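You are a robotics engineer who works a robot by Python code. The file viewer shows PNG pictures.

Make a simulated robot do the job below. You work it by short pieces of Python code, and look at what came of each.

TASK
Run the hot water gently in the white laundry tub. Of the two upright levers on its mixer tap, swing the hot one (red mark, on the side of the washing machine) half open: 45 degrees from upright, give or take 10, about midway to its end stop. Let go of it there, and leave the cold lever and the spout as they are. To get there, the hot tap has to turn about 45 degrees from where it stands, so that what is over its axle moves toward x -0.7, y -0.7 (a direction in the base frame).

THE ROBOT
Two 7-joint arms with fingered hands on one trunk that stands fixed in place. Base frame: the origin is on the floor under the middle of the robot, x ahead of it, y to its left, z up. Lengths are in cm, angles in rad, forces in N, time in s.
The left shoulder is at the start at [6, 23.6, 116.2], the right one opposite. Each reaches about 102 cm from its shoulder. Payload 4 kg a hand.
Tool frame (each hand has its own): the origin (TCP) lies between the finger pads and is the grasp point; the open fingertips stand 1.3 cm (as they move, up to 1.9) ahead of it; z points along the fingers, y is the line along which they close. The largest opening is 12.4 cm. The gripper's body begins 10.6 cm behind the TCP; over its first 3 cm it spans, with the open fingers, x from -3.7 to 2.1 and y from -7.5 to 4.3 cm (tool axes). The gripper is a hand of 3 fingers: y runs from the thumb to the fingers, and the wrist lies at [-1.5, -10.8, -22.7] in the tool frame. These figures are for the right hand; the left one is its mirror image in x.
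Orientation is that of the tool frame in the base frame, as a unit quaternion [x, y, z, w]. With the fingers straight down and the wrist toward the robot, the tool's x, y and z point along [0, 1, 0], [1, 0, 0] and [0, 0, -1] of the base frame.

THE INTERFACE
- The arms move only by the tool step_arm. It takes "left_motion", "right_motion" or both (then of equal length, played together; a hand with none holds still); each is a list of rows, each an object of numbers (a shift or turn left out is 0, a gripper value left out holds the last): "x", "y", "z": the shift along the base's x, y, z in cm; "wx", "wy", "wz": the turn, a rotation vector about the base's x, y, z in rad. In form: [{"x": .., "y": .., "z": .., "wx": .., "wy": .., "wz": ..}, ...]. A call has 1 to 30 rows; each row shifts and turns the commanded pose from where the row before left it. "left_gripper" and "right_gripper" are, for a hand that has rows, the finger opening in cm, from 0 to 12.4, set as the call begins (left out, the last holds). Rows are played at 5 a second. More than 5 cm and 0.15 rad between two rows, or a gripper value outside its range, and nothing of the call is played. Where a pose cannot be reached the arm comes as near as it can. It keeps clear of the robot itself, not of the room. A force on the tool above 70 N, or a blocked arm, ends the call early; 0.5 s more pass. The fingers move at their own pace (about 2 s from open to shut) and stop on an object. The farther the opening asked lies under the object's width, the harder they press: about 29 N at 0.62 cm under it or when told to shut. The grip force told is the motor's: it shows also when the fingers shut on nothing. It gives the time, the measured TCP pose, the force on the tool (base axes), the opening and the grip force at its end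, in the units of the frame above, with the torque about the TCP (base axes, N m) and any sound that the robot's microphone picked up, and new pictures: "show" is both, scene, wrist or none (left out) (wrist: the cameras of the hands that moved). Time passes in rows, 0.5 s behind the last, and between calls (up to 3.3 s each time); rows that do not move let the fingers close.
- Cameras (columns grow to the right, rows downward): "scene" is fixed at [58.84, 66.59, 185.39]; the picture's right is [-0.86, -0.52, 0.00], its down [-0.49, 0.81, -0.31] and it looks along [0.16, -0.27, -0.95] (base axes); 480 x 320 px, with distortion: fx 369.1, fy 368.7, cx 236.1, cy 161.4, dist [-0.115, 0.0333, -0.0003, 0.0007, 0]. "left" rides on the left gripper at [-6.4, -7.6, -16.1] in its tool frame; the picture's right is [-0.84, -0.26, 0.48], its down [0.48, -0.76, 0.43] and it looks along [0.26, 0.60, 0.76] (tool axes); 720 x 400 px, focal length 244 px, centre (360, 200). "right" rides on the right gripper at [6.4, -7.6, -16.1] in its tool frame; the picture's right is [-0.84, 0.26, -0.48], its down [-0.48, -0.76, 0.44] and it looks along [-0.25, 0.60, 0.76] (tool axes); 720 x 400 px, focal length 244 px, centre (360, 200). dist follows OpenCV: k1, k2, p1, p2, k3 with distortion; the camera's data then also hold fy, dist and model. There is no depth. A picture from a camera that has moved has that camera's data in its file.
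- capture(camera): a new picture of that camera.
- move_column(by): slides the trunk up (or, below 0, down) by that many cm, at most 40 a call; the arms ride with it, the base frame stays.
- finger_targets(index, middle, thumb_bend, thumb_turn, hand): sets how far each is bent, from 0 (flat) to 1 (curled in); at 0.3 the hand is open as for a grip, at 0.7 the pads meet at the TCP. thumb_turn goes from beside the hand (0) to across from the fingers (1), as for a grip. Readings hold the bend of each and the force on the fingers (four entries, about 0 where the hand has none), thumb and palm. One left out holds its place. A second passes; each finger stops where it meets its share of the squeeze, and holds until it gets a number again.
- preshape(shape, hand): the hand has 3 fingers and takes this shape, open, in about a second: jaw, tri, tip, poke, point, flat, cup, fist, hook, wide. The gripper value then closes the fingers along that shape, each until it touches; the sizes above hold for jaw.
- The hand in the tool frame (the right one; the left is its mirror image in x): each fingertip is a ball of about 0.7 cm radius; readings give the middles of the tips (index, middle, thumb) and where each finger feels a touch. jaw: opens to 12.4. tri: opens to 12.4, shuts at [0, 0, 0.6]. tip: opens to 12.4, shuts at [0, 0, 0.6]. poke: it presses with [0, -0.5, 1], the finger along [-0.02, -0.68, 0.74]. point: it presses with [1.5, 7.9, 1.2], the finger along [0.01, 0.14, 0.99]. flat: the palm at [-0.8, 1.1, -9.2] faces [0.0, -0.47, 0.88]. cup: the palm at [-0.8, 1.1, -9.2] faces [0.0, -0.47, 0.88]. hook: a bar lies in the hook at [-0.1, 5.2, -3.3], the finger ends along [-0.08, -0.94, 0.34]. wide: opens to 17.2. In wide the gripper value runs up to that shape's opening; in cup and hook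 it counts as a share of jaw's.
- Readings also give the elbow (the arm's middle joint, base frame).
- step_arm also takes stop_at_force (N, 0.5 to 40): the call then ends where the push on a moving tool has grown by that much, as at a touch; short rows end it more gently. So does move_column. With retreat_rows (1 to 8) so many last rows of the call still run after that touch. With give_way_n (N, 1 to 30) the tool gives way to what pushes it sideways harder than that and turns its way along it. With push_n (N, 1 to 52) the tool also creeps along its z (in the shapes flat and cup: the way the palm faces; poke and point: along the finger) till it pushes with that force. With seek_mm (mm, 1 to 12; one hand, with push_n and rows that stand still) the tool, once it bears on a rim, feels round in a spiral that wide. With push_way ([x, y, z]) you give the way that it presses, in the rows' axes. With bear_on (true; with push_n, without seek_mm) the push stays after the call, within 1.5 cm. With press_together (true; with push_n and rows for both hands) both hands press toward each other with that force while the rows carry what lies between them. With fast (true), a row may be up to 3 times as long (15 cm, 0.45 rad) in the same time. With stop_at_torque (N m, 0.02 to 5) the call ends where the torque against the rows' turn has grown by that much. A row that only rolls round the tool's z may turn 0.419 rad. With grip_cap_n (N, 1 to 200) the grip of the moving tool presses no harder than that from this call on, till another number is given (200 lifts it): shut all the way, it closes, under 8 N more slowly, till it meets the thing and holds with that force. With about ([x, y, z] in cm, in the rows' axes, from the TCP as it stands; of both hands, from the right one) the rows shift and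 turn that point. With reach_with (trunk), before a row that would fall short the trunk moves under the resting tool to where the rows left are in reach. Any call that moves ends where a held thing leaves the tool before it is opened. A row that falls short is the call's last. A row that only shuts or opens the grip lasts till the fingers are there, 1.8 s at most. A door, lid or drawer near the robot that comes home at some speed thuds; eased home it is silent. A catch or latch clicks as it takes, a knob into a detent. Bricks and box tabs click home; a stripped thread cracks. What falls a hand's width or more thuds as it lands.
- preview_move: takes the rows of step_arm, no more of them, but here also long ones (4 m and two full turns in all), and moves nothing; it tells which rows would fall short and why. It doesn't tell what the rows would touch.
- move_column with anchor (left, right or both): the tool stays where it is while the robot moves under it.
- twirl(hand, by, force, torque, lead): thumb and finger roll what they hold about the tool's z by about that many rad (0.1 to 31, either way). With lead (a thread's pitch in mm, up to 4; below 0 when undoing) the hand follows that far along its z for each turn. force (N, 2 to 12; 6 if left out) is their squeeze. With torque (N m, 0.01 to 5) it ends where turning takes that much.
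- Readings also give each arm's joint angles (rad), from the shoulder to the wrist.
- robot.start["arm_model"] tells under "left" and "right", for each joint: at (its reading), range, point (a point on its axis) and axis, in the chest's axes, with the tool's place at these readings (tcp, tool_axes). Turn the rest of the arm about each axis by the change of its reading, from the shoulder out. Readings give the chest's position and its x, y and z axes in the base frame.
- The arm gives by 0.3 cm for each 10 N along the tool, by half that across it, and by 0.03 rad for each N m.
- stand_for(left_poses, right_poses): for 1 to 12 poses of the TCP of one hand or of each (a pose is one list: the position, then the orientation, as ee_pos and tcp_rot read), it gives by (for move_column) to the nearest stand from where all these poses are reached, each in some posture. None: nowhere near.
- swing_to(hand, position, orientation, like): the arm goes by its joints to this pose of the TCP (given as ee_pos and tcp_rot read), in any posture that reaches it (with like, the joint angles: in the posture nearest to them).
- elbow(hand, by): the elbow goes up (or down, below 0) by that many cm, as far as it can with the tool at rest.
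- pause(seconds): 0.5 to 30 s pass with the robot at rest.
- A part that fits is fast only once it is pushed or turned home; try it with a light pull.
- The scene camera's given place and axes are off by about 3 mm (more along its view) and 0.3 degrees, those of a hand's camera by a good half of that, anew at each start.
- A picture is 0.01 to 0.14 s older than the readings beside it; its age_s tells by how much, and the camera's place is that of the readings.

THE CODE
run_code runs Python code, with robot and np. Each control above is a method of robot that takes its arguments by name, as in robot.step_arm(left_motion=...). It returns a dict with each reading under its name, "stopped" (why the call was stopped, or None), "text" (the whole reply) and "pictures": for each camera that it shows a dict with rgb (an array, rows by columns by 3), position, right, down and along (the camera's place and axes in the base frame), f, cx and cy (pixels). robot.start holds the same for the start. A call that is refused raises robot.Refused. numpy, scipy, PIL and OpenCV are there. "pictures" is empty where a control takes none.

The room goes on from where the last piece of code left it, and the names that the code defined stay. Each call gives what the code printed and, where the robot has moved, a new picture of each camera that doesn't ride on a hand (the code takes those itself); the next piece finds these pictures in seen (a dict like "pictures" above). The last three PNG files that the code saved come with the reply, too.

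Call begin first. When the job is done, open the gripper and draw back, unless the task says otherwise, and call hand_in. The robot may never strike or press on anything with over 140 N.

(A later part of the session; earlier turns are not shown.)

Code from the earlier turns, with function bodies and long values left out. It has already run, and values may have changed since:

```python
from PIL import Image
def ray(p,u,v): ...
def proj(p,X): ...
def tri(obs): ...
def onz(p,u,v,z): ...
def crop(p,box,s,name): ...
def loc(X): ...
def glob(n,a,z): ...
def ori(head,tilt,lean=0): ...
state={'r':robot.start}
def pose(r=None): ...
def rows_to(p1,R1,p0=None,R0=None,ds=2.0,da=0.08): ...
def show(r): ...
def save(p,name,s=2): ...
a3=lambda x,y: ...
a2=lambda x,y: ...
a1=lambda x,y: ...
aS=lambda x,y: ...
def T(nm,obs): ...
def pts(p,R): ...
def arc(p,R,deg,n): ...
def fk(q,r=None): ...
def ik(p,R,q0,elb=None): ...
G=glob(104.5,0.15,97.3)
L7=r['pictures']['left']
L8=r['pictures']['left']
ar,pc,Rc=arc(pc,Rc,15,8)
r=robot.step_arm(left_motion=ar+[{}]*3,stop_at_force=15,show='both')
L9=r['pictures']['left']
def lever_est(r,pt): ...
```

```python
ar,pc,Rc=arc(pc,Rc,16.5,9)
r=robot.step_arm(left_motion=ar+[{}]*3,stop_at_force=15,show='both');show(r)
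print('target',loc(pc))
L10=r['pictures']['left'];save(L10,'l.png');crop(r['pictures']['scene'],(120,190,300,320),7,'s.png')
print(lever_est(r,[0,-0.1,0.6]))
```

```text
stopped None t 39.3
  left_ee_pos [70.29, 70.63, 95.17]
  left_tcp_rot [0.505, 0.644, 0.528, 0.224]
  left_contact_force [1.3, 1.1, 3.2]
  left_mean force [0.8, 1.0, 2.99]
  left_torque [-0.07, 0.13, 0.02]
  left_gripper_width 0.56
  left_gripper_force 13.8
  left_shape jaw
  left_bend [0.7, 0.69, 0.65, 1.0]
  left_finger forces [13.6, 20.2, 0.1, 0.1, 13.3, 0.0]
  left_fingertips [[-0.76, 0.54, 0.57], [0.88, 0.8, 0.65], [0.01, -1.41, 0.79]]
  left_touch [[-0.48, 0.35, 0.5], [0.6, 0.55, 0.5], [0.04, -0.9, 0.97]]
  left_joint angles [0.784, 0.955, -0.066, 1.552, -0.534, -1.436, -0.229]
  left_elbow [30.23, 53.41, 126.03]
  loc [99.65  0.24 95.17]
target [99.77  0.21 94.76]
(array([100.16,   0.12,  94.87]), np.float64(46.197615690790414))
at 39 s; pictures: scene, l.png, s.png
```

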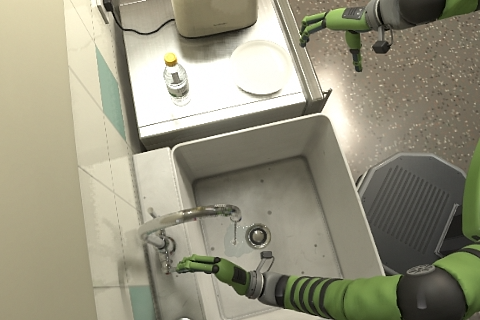

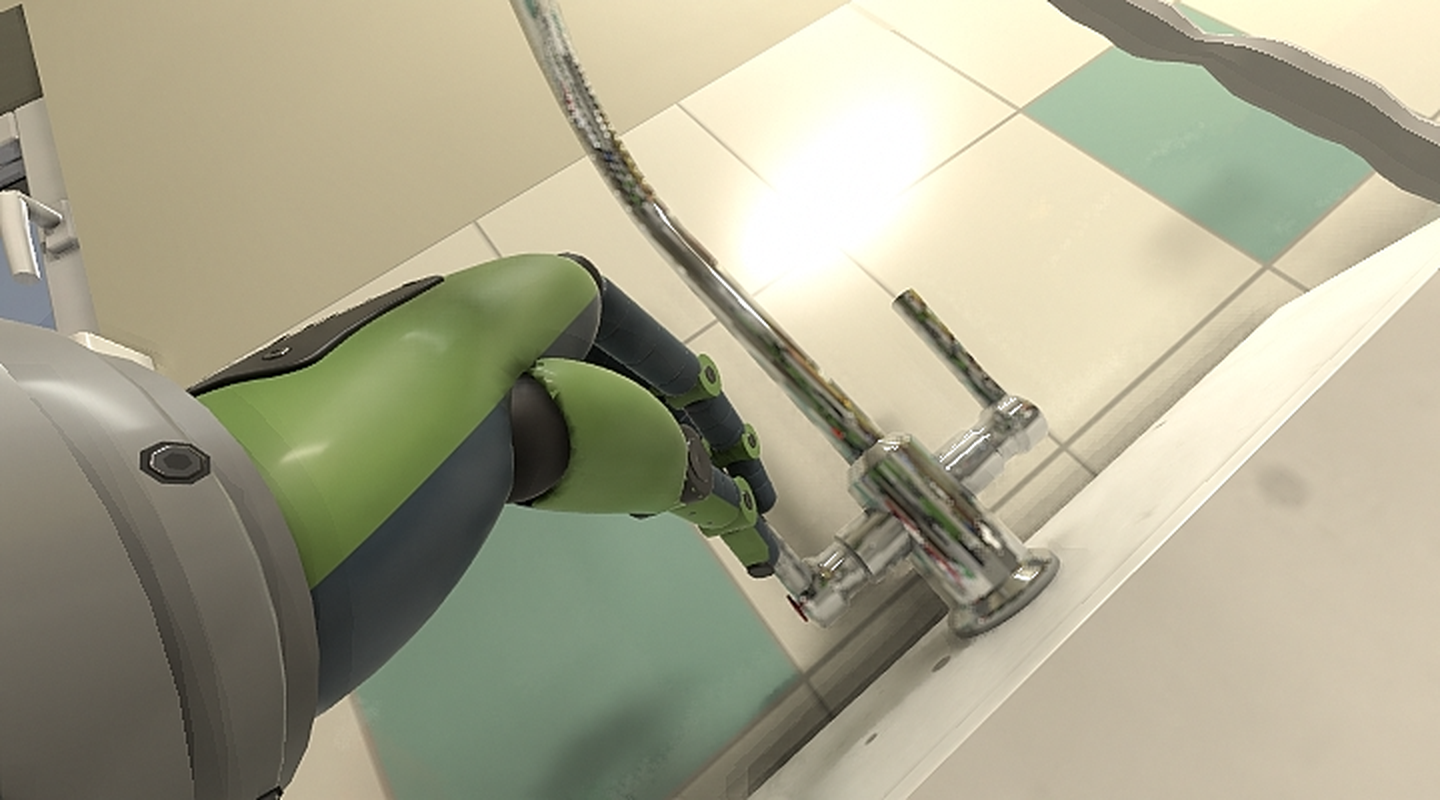

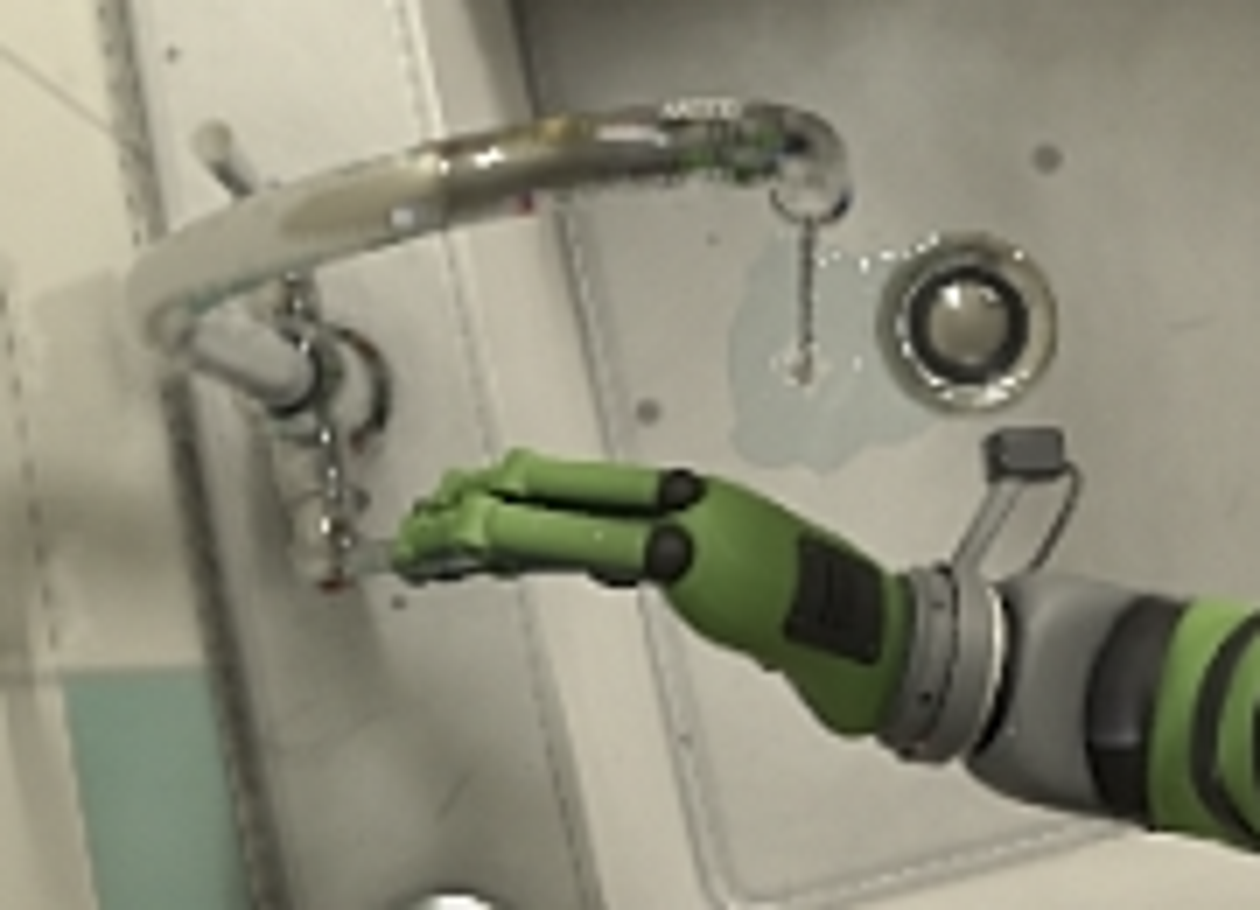

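```python
r=robot.step_arm(left_motion=[{}]*8,left_gripper=4.5);show(r)
p,R=pose()
d=glob(-0.707,0.12,0.707)
r=robot.step_arm(left_motion=rows_to(p+d*6,R,ds=0.7),stop_at_force=4,show='both');show(r)
L11=r['pictures']['left'];save(L11,'l.png');crop(r['pictures']['scene'],(120,190,300,320),7,'s.png')
```

```text
stopped None t 42.3
  left_ee_pos [70.31, 70.68, 94.94]
  left_tcp_rot [0.506, 0.644, 0.528, 0.225]
  left_contact_force [-0.1, 0.1, 0.7]
  left_mean force [0.35, 0.05, 0.54]
  left_torque [0.03, 0.0, 0.0]
  left_gripper_width 4.41
  left_gripper_force 0.0
  left_shape jaw
  left_bend [0.56, 0.55, 0.56, 1.0]
  left_finger forces [0.0, 0.1, 0.0, 0.1, 0.1, 0.0]
  left_fingertips [[-0.81, 2.87, 0.49], [0.88, 3.0, 0.53], [0.05, -3.05, 0.73]]
  left_joint angles [0.785, 0.958, -0.068, 1.552, -0.536, -1.44, -0.229]
  left_elbow [30.27, 53.58, 126.19]
  loc [99.69  0.26 94.94]
stopped None t 45.3
  left_ee_pos [66.79, 68.12, 99.28]
  left_tcp_rot [0.506, 0.644, 0.528, 0.225]
  left_contact_force [-0.2, -0.7, 1.3]
  left_torque [0.01, -0.03, 0.03]
  left_gripper_width 4.41
  left_gripper_force 0.1
  left_shape jaw
  left_bend [0.56, 0.55, 0.56, 1.0]
  left_finger forces [0.0, 0.0, 0.0, 0.0, 0.2, 0.1]
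  left_fingertips [[-0.81, 2.87, 0.49], [0.88, 3.0, 0.53], [0.05, -3.05, 0.73]]
  left_joint angles [0.777, 0.815, -0.072, 1.768, -0.536, -1.501, -0.267]
  left_elbow [28.34, 52.92, 131.54]
  loc [95.4   0.94 99.28]
at 45 s; pictures: scene, l.png, s.png
```

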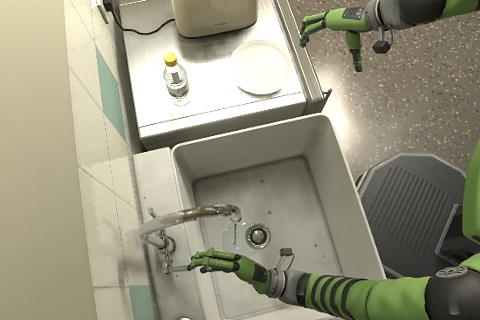

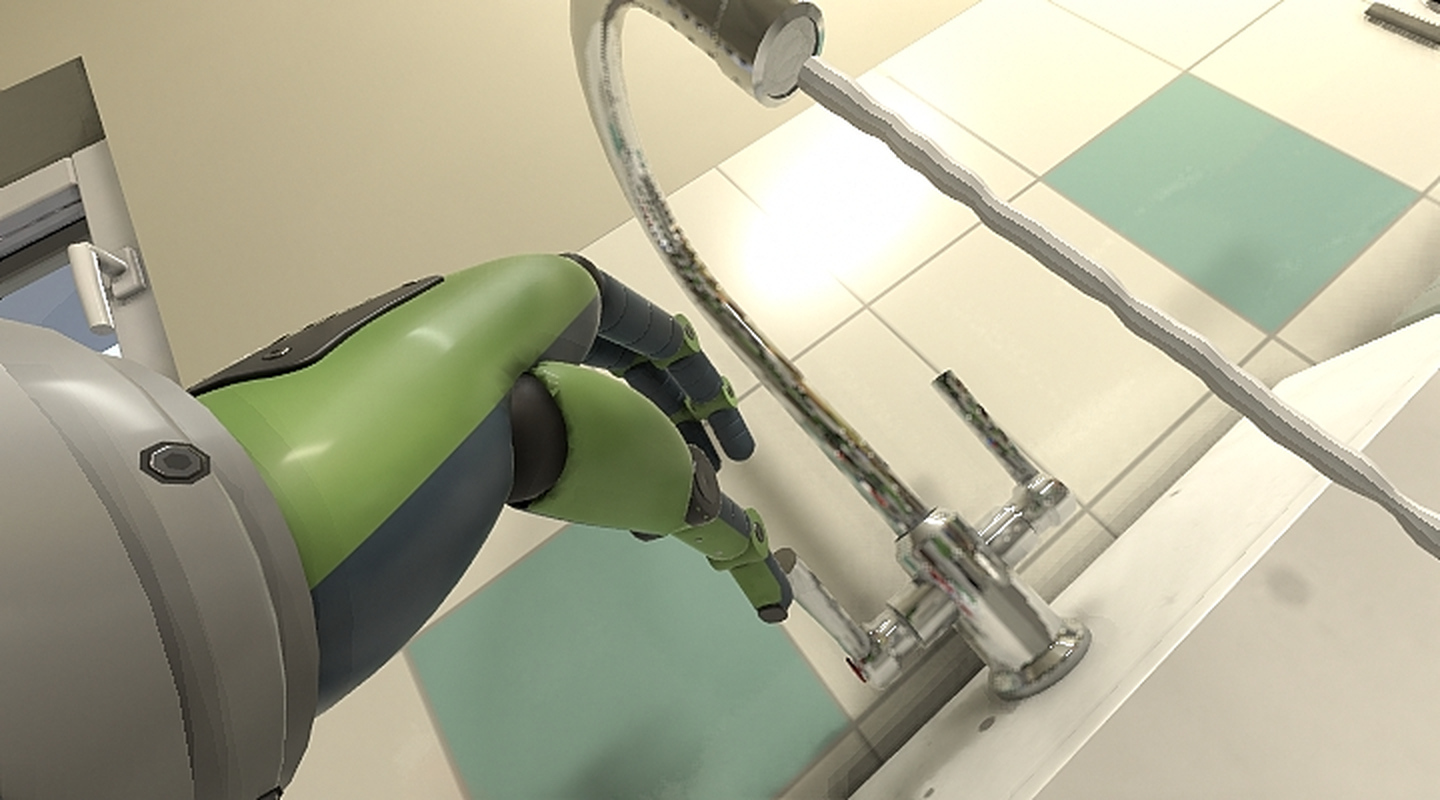

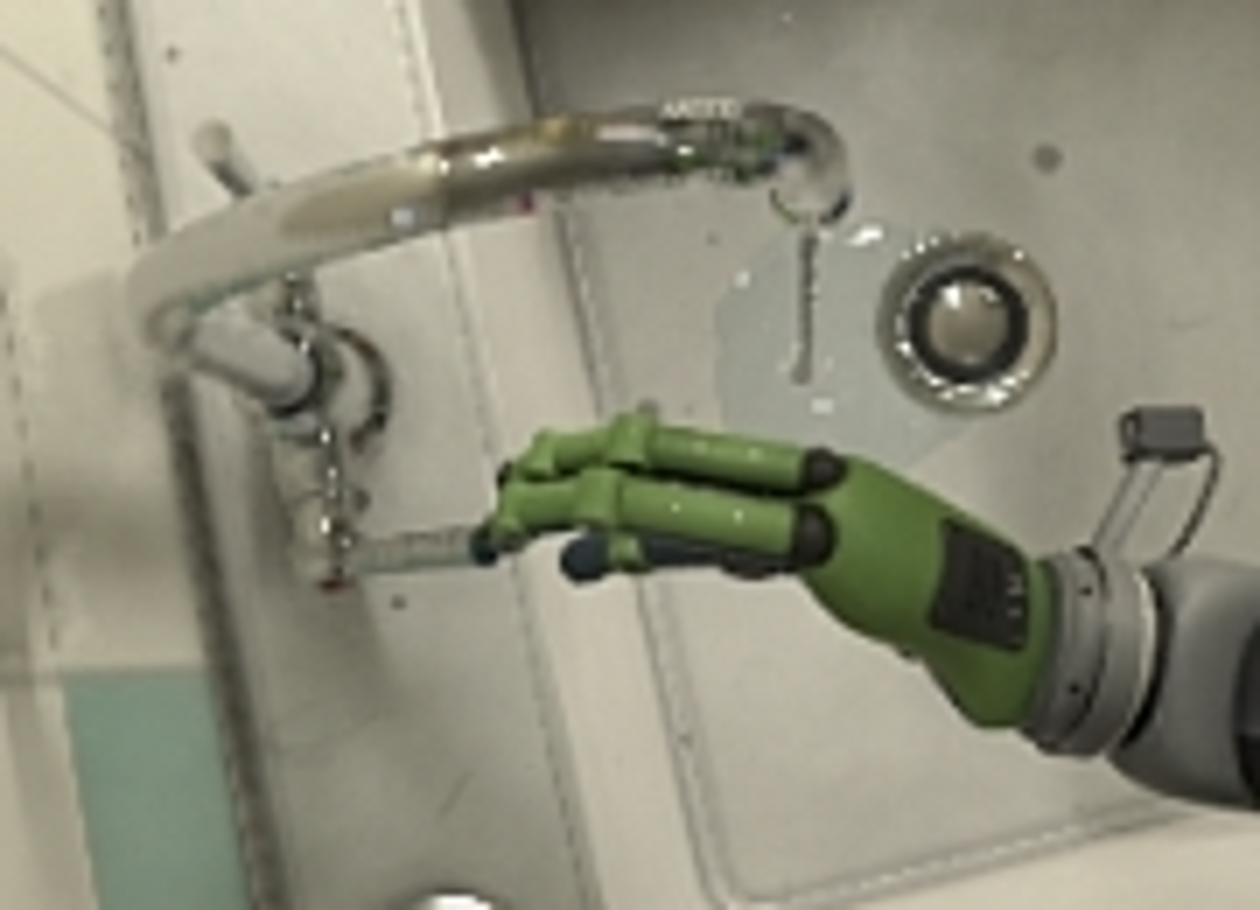

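```python
p,R=pose()
m=glob(92,8,103)
rows=rows_to(m,R)+rows_to(glob(93,13,105),ori(20,22),m,R)
print(robot.preview_move(left_motion=rows)['text'])
r=robot.step_arm(left_motion=rows+[{}]*2,show='both');show(r)
L12=r['pictures']['left'];S12=r['pictures']['scene']
from PIL import ImageDraw
def overlay(p,box,s,name):
    im=Image.fromarray(p['rgb']).crop(box);im=im.resize((im.width*s,im.height*s),Image.BICUBIC);dr=ImageDraw.Draw(im)
    for dg,c in ((0,'blue'),(35,'orange'),(45,'lime'),(55,'orange')):
        X=glob(104.62-8.35*np.sin(np.radians(dg)),0.25,90.6+8.35*np.cos(np.radians(dg)))
        u,v=(proj(p,X)+(0.5 if 'dist' in p else 0)-box[:2])*s
        dr.ellipse([u-4,v-4,u+4,v+4],outline=c,width=2);print(name,dg,round(u),round(v))
    im.save(name)
u,v=proj(L12,glob(103,0,95));box12=(int(u)-50,int(v)-55,int(u)+90,int(v)+50);print(box12)
overlay(L12,box12,8,'a.png');overlay(S12,(120,190,260,300),8,'s.png');save(L12,'l.png')
```

```text
every row is in reach
left fingertips at the last pose, as now bent (base frame): [[59.6, 75.3, 105.6], [59.1, 76.9, 105.7], [54.3, 74.2, 103.2]]
stopped None t 49.0
  left_ee_pos [56.63, 74.98, 105.02]
  left_tcp_rot [0.565, 0.803, 0.154, 0.112]
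  left_contact_force [0.9, 0.1, 0.3]
  left_mean force [0.32, 0.15, -0.01]
  left_torque [0.0, -0.01, 0.01]
  left_gripper_width 4.4
  left_gripper_force 0.1
  left_shape jaw
  left_bend [0.56, 0.55, 0.56, 1.0]
  left_finger forces [0.0, 0.0, 0.1, 0.1, 0.1, 0.0]
  left_fingertips [[-0.81, 2.87, 0.49], [0.88, 3.0, 0.53], [0.05, -3.05, 0.73]]
  left_joint angles [0.831, 0.375, -0.099, 1.686, -1.393, -0.408, 0.894]
  left_elbow [17.85, 48.68, 144.72]
  loc [ 93.06  12.98 105.02]
(392, 142, 532, 247)
a.png 0 237 267
a.png 35 476 402
a.png 45 553 466
a.png 55 627 536
s.png 0 344 682
s.png 35 516 645
s.png 45 557 637
s.png 55 593 630
at 49 s; pictures: scene, a.png, s.png, l.png
```

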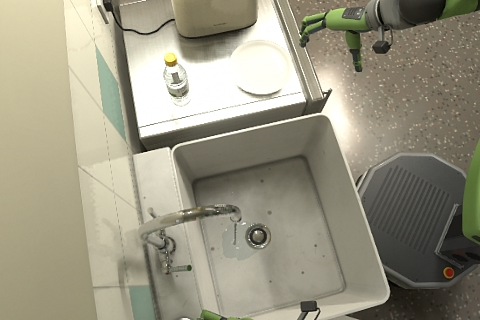

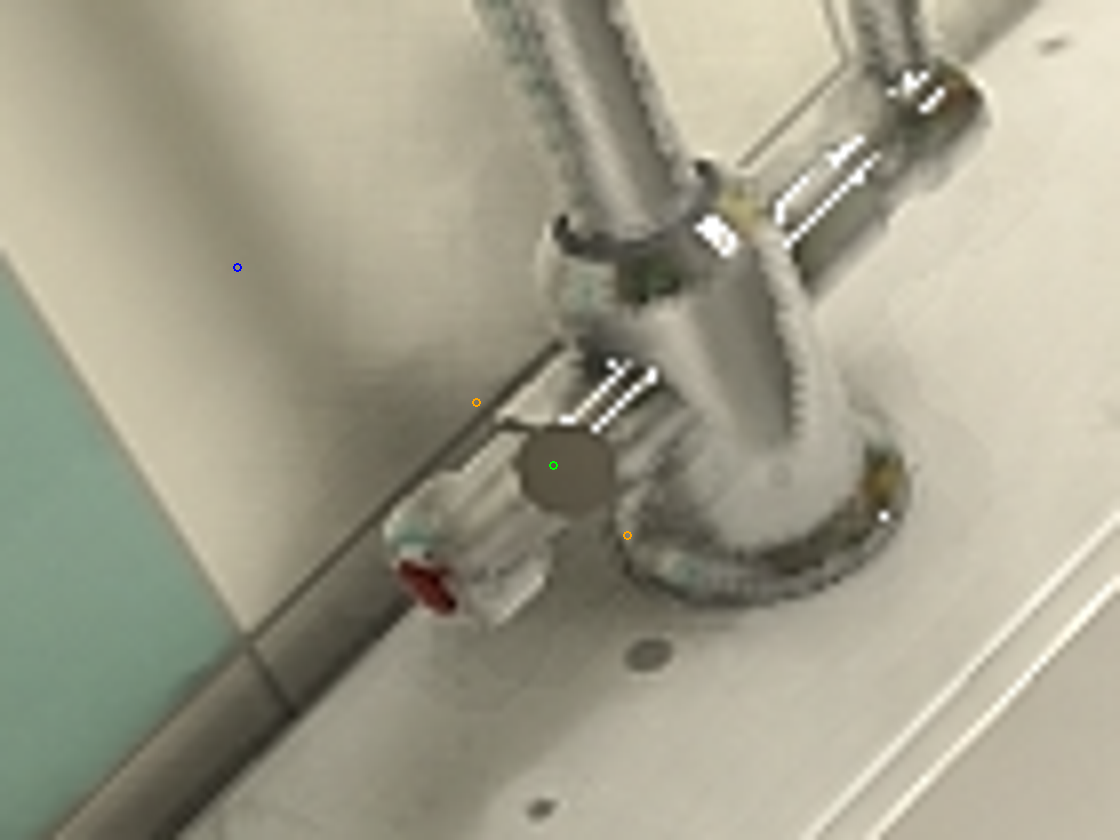

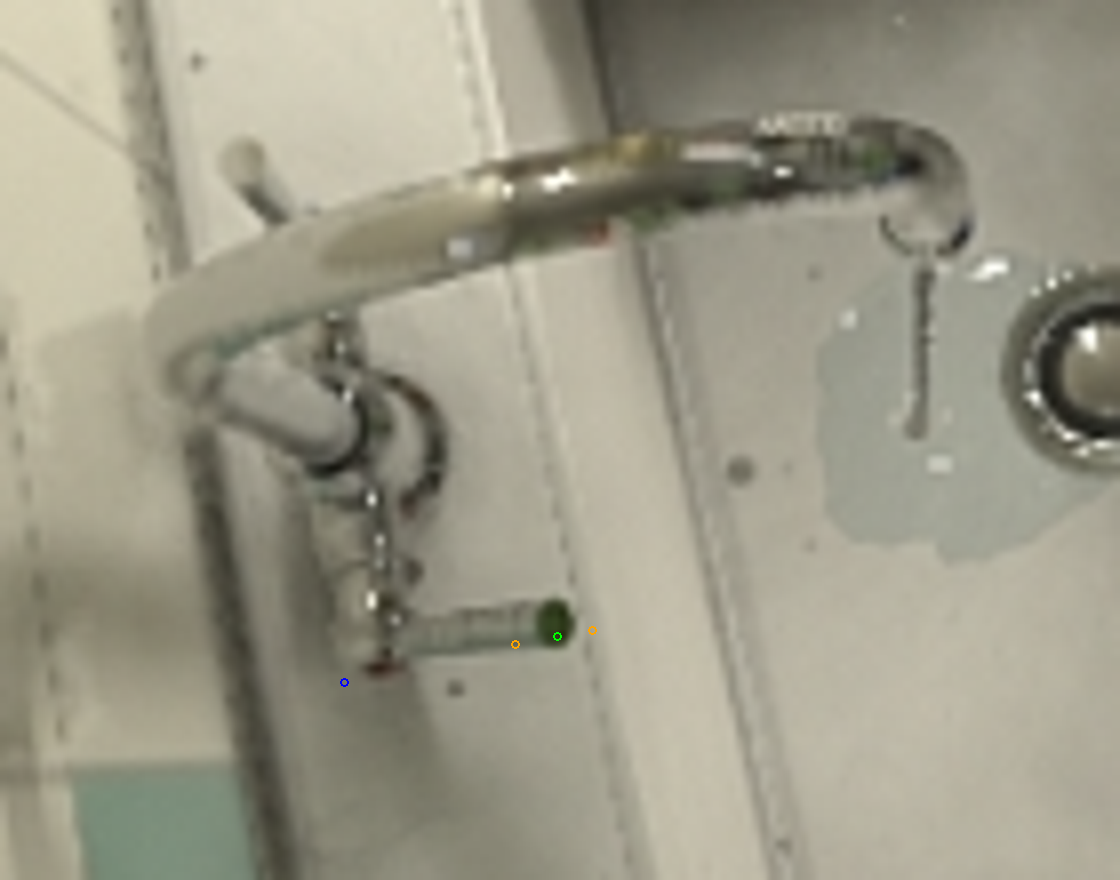

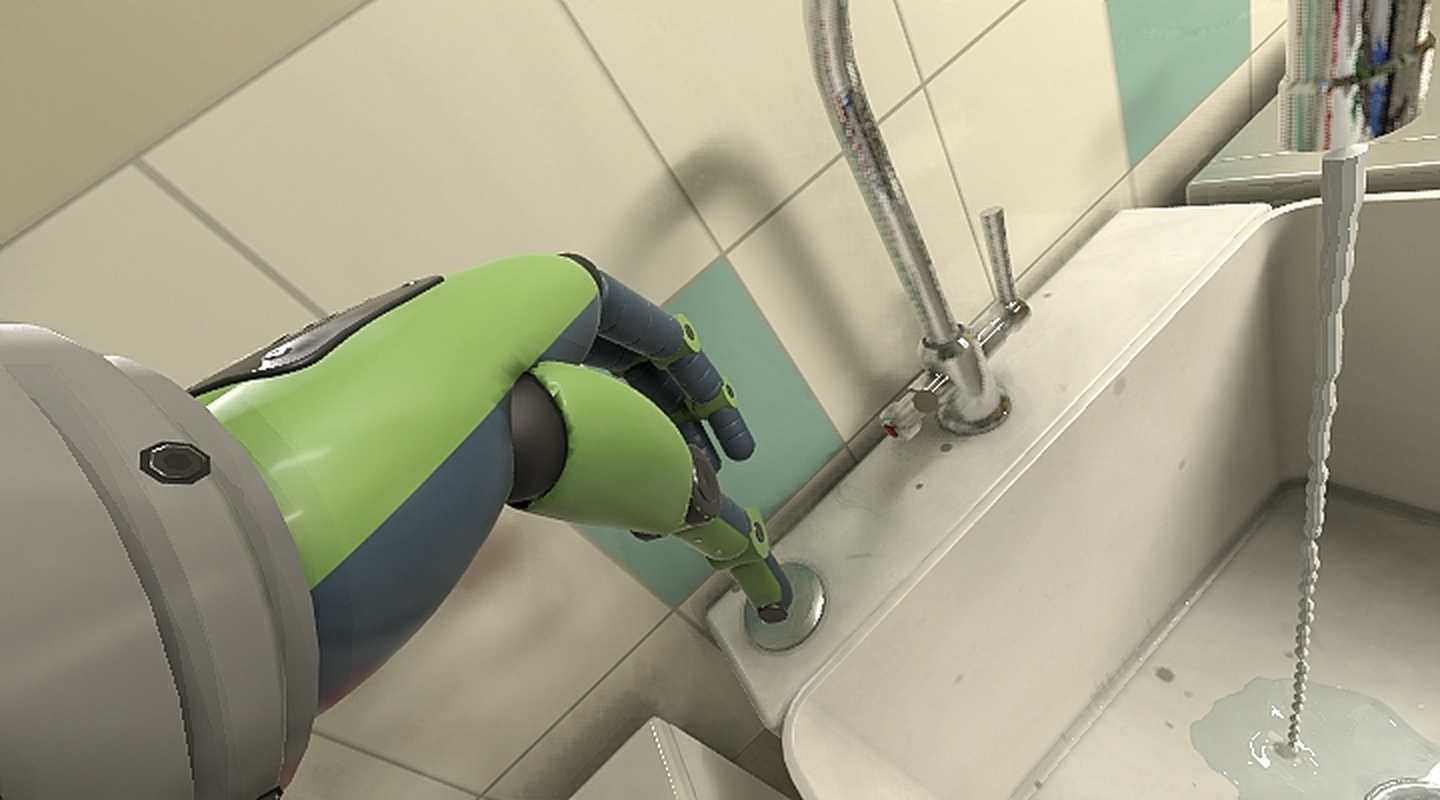

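```python
X=loc(T('end',[(L12,392+567/8,142+470/8),aS(554,622)]));print('angle',np.degrees(np.arctan2(104.62-X[0],X[2]-90.6)))
r=robot.step_arm(left_motion=rows_to(glob(82,16,120),ori(30,18)));state['r']=r
r=robot.step_arm(left_motion=[{}]*8,left_gripper=12.4);state['r']=r
r=robot.pause(seconds=6);show(r)
Lf=robot.capture(camera='left')['pictures']['left'];Sf=robot.capture(camera='scene')['pictures']['scene']
u,v=proj(Lf,glob(103,0,95));boxf=(int(u)-50,int(v)-65,int(u)+90,int(v)+40);print(boxf)
overlay(Lf,boxf,8,'a.png');overlay(Sf,(120,190,260,300),8,'s.png');save(Lf,'l.png')
```

```text
end [69.97 69.8  96.07] [98.83 -0.12 96.07] [0.11, 0.11]
angle 46.653946950461034
stopped None t 64.6
  left_ee_pos [46.59, 69.26, 119.96]
  left_tcp_rot [0.495, 0.854, 0.138, 0.08]
  left_contact_force [-0.4, -1.0, -0.3]
  left_mean force [0.11, -0.09, 0.0]
  left_torque [0.07, -0.01, 0.03]
  left_gripper_width 11.7
  left_gripper_force 0.1
  left_shape jaw
  left_bend [0.3, 0.3, 0.34, 0.98]
  left_finger forces [0.1, 0.0, 0.1, 0.0, 0.0, 0.0]
  left_fingertips [[-0.75, 6.83, 0.54], [0.88, 6.89, 0.47], [-0.03, -6.97, 0.21]]
  left_joint angles [0.766, -0.082, -0.086, 1.922, -2.304, -0.208, 1.911]
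  left_elbow [6.4, 37.93, 153.57]
  loc [ 81.92  16.03 119.96]
(409, 142, 549, 247)
a.png 0 301 402
a.png 35 450 530
a.png 45 495 579
a.png 55 538 629
s.png 0 344 682
s.png 35 516 645
s.png 45 557 637
s.png 55 593 630
at 66 s; pictures: scene, a.png, s.png, l.png
```

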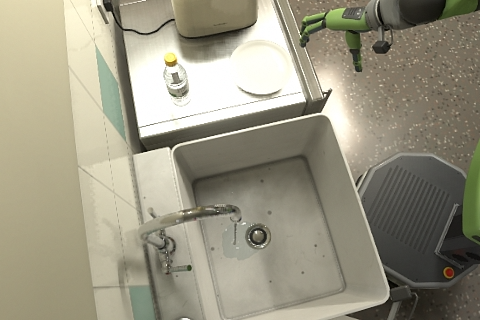

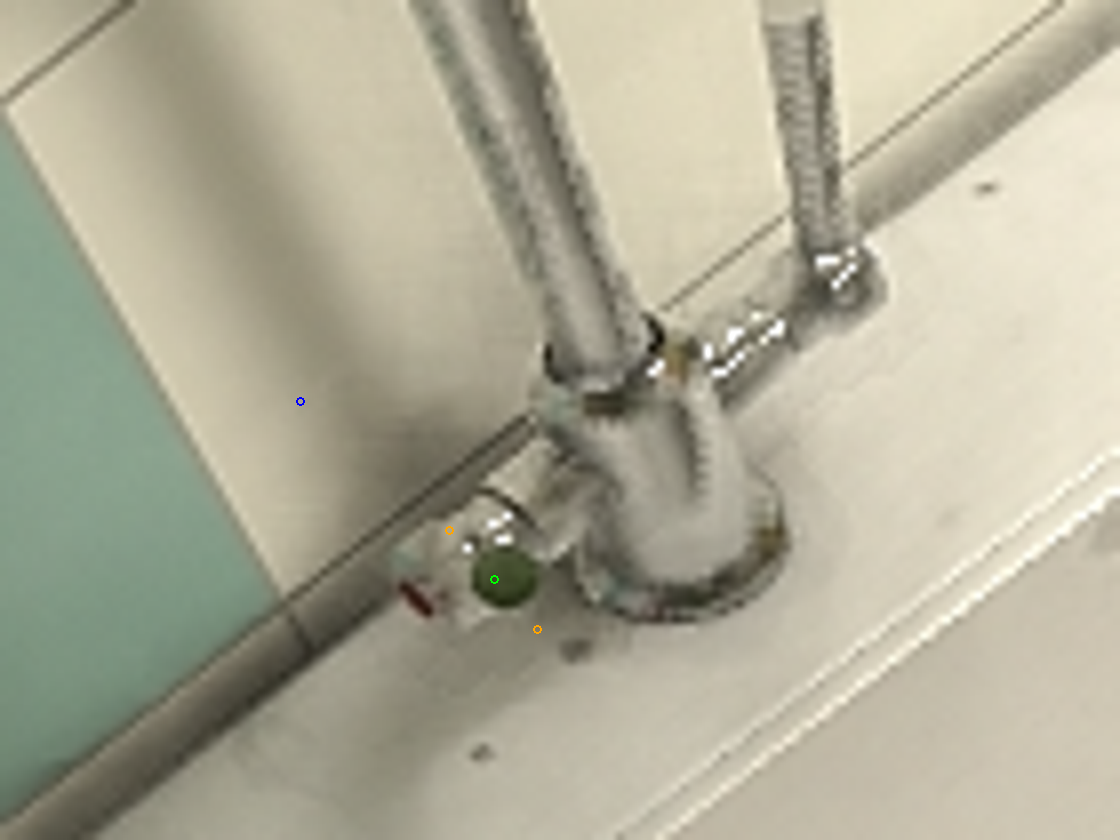

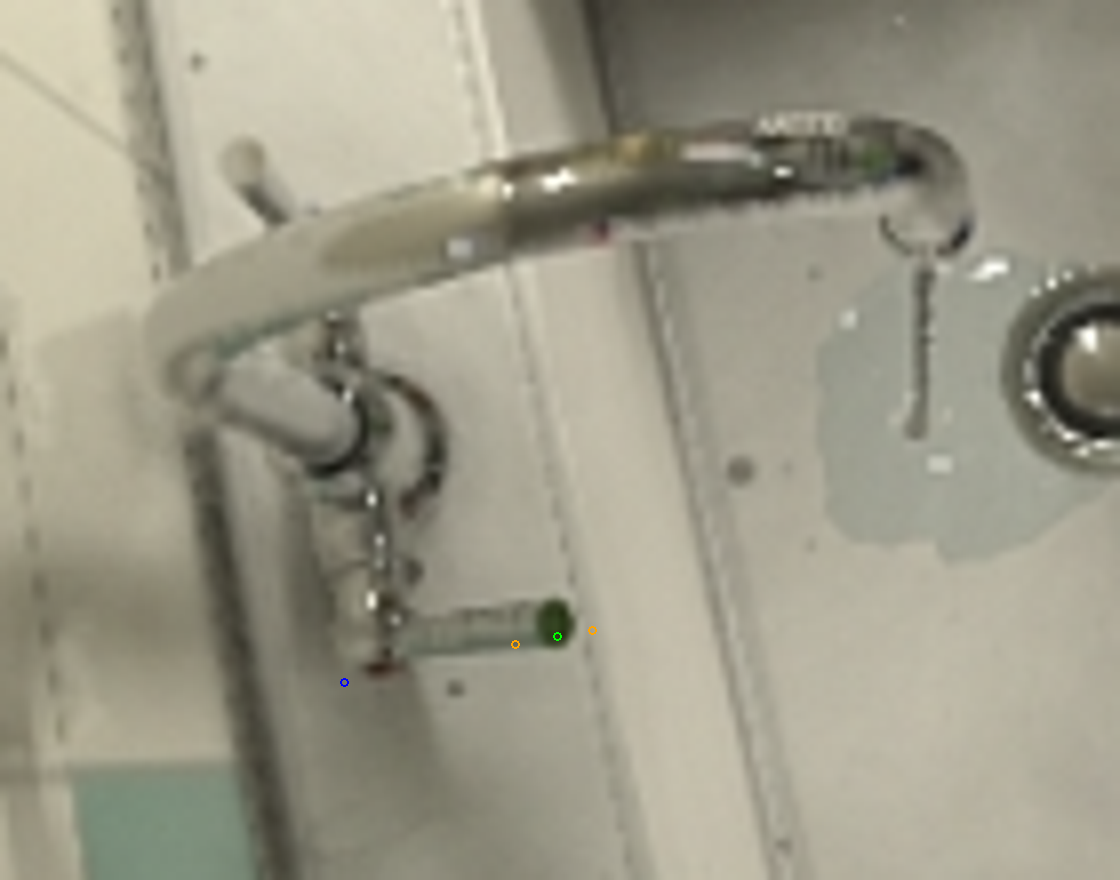

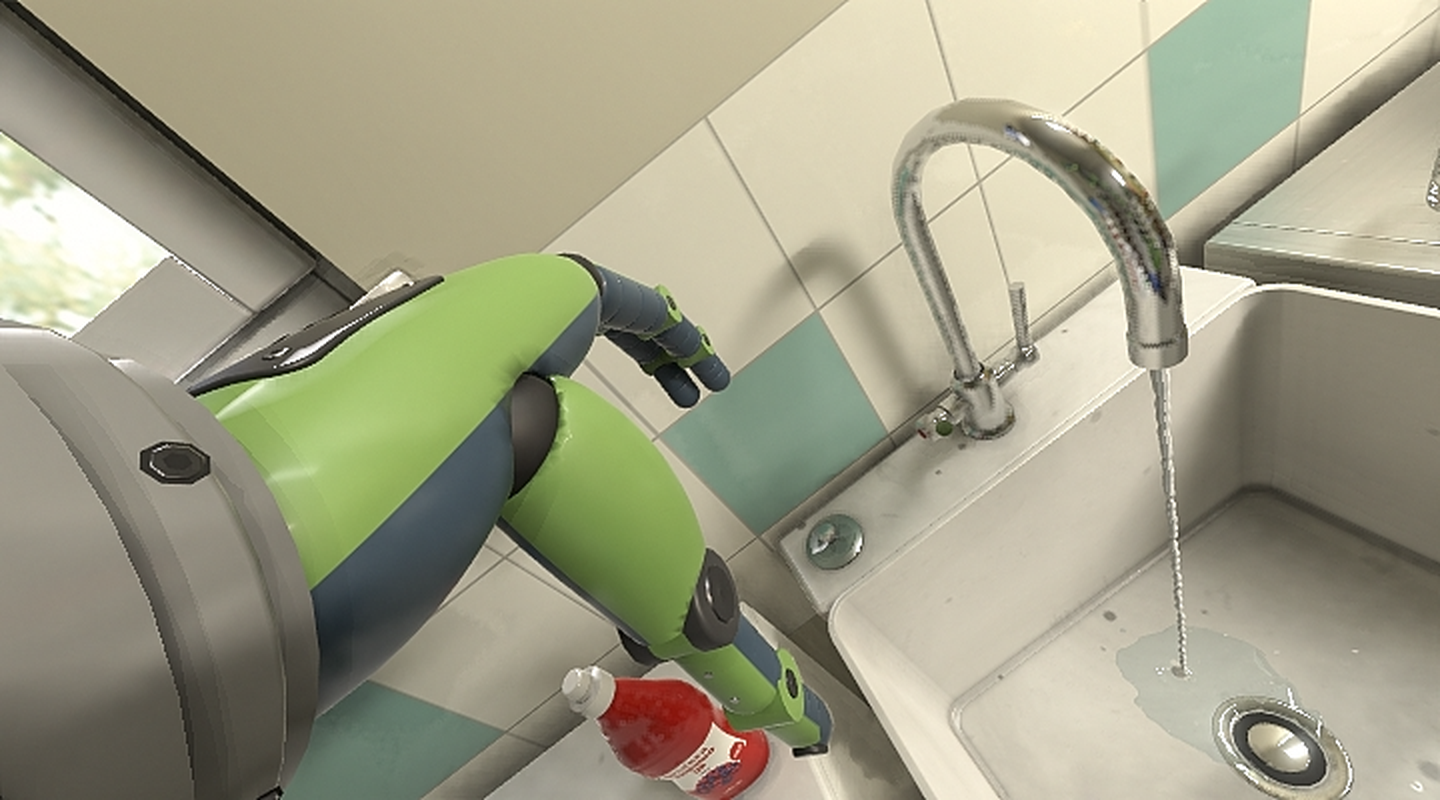

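Request:
hand_in()

```text
Handed in.
```

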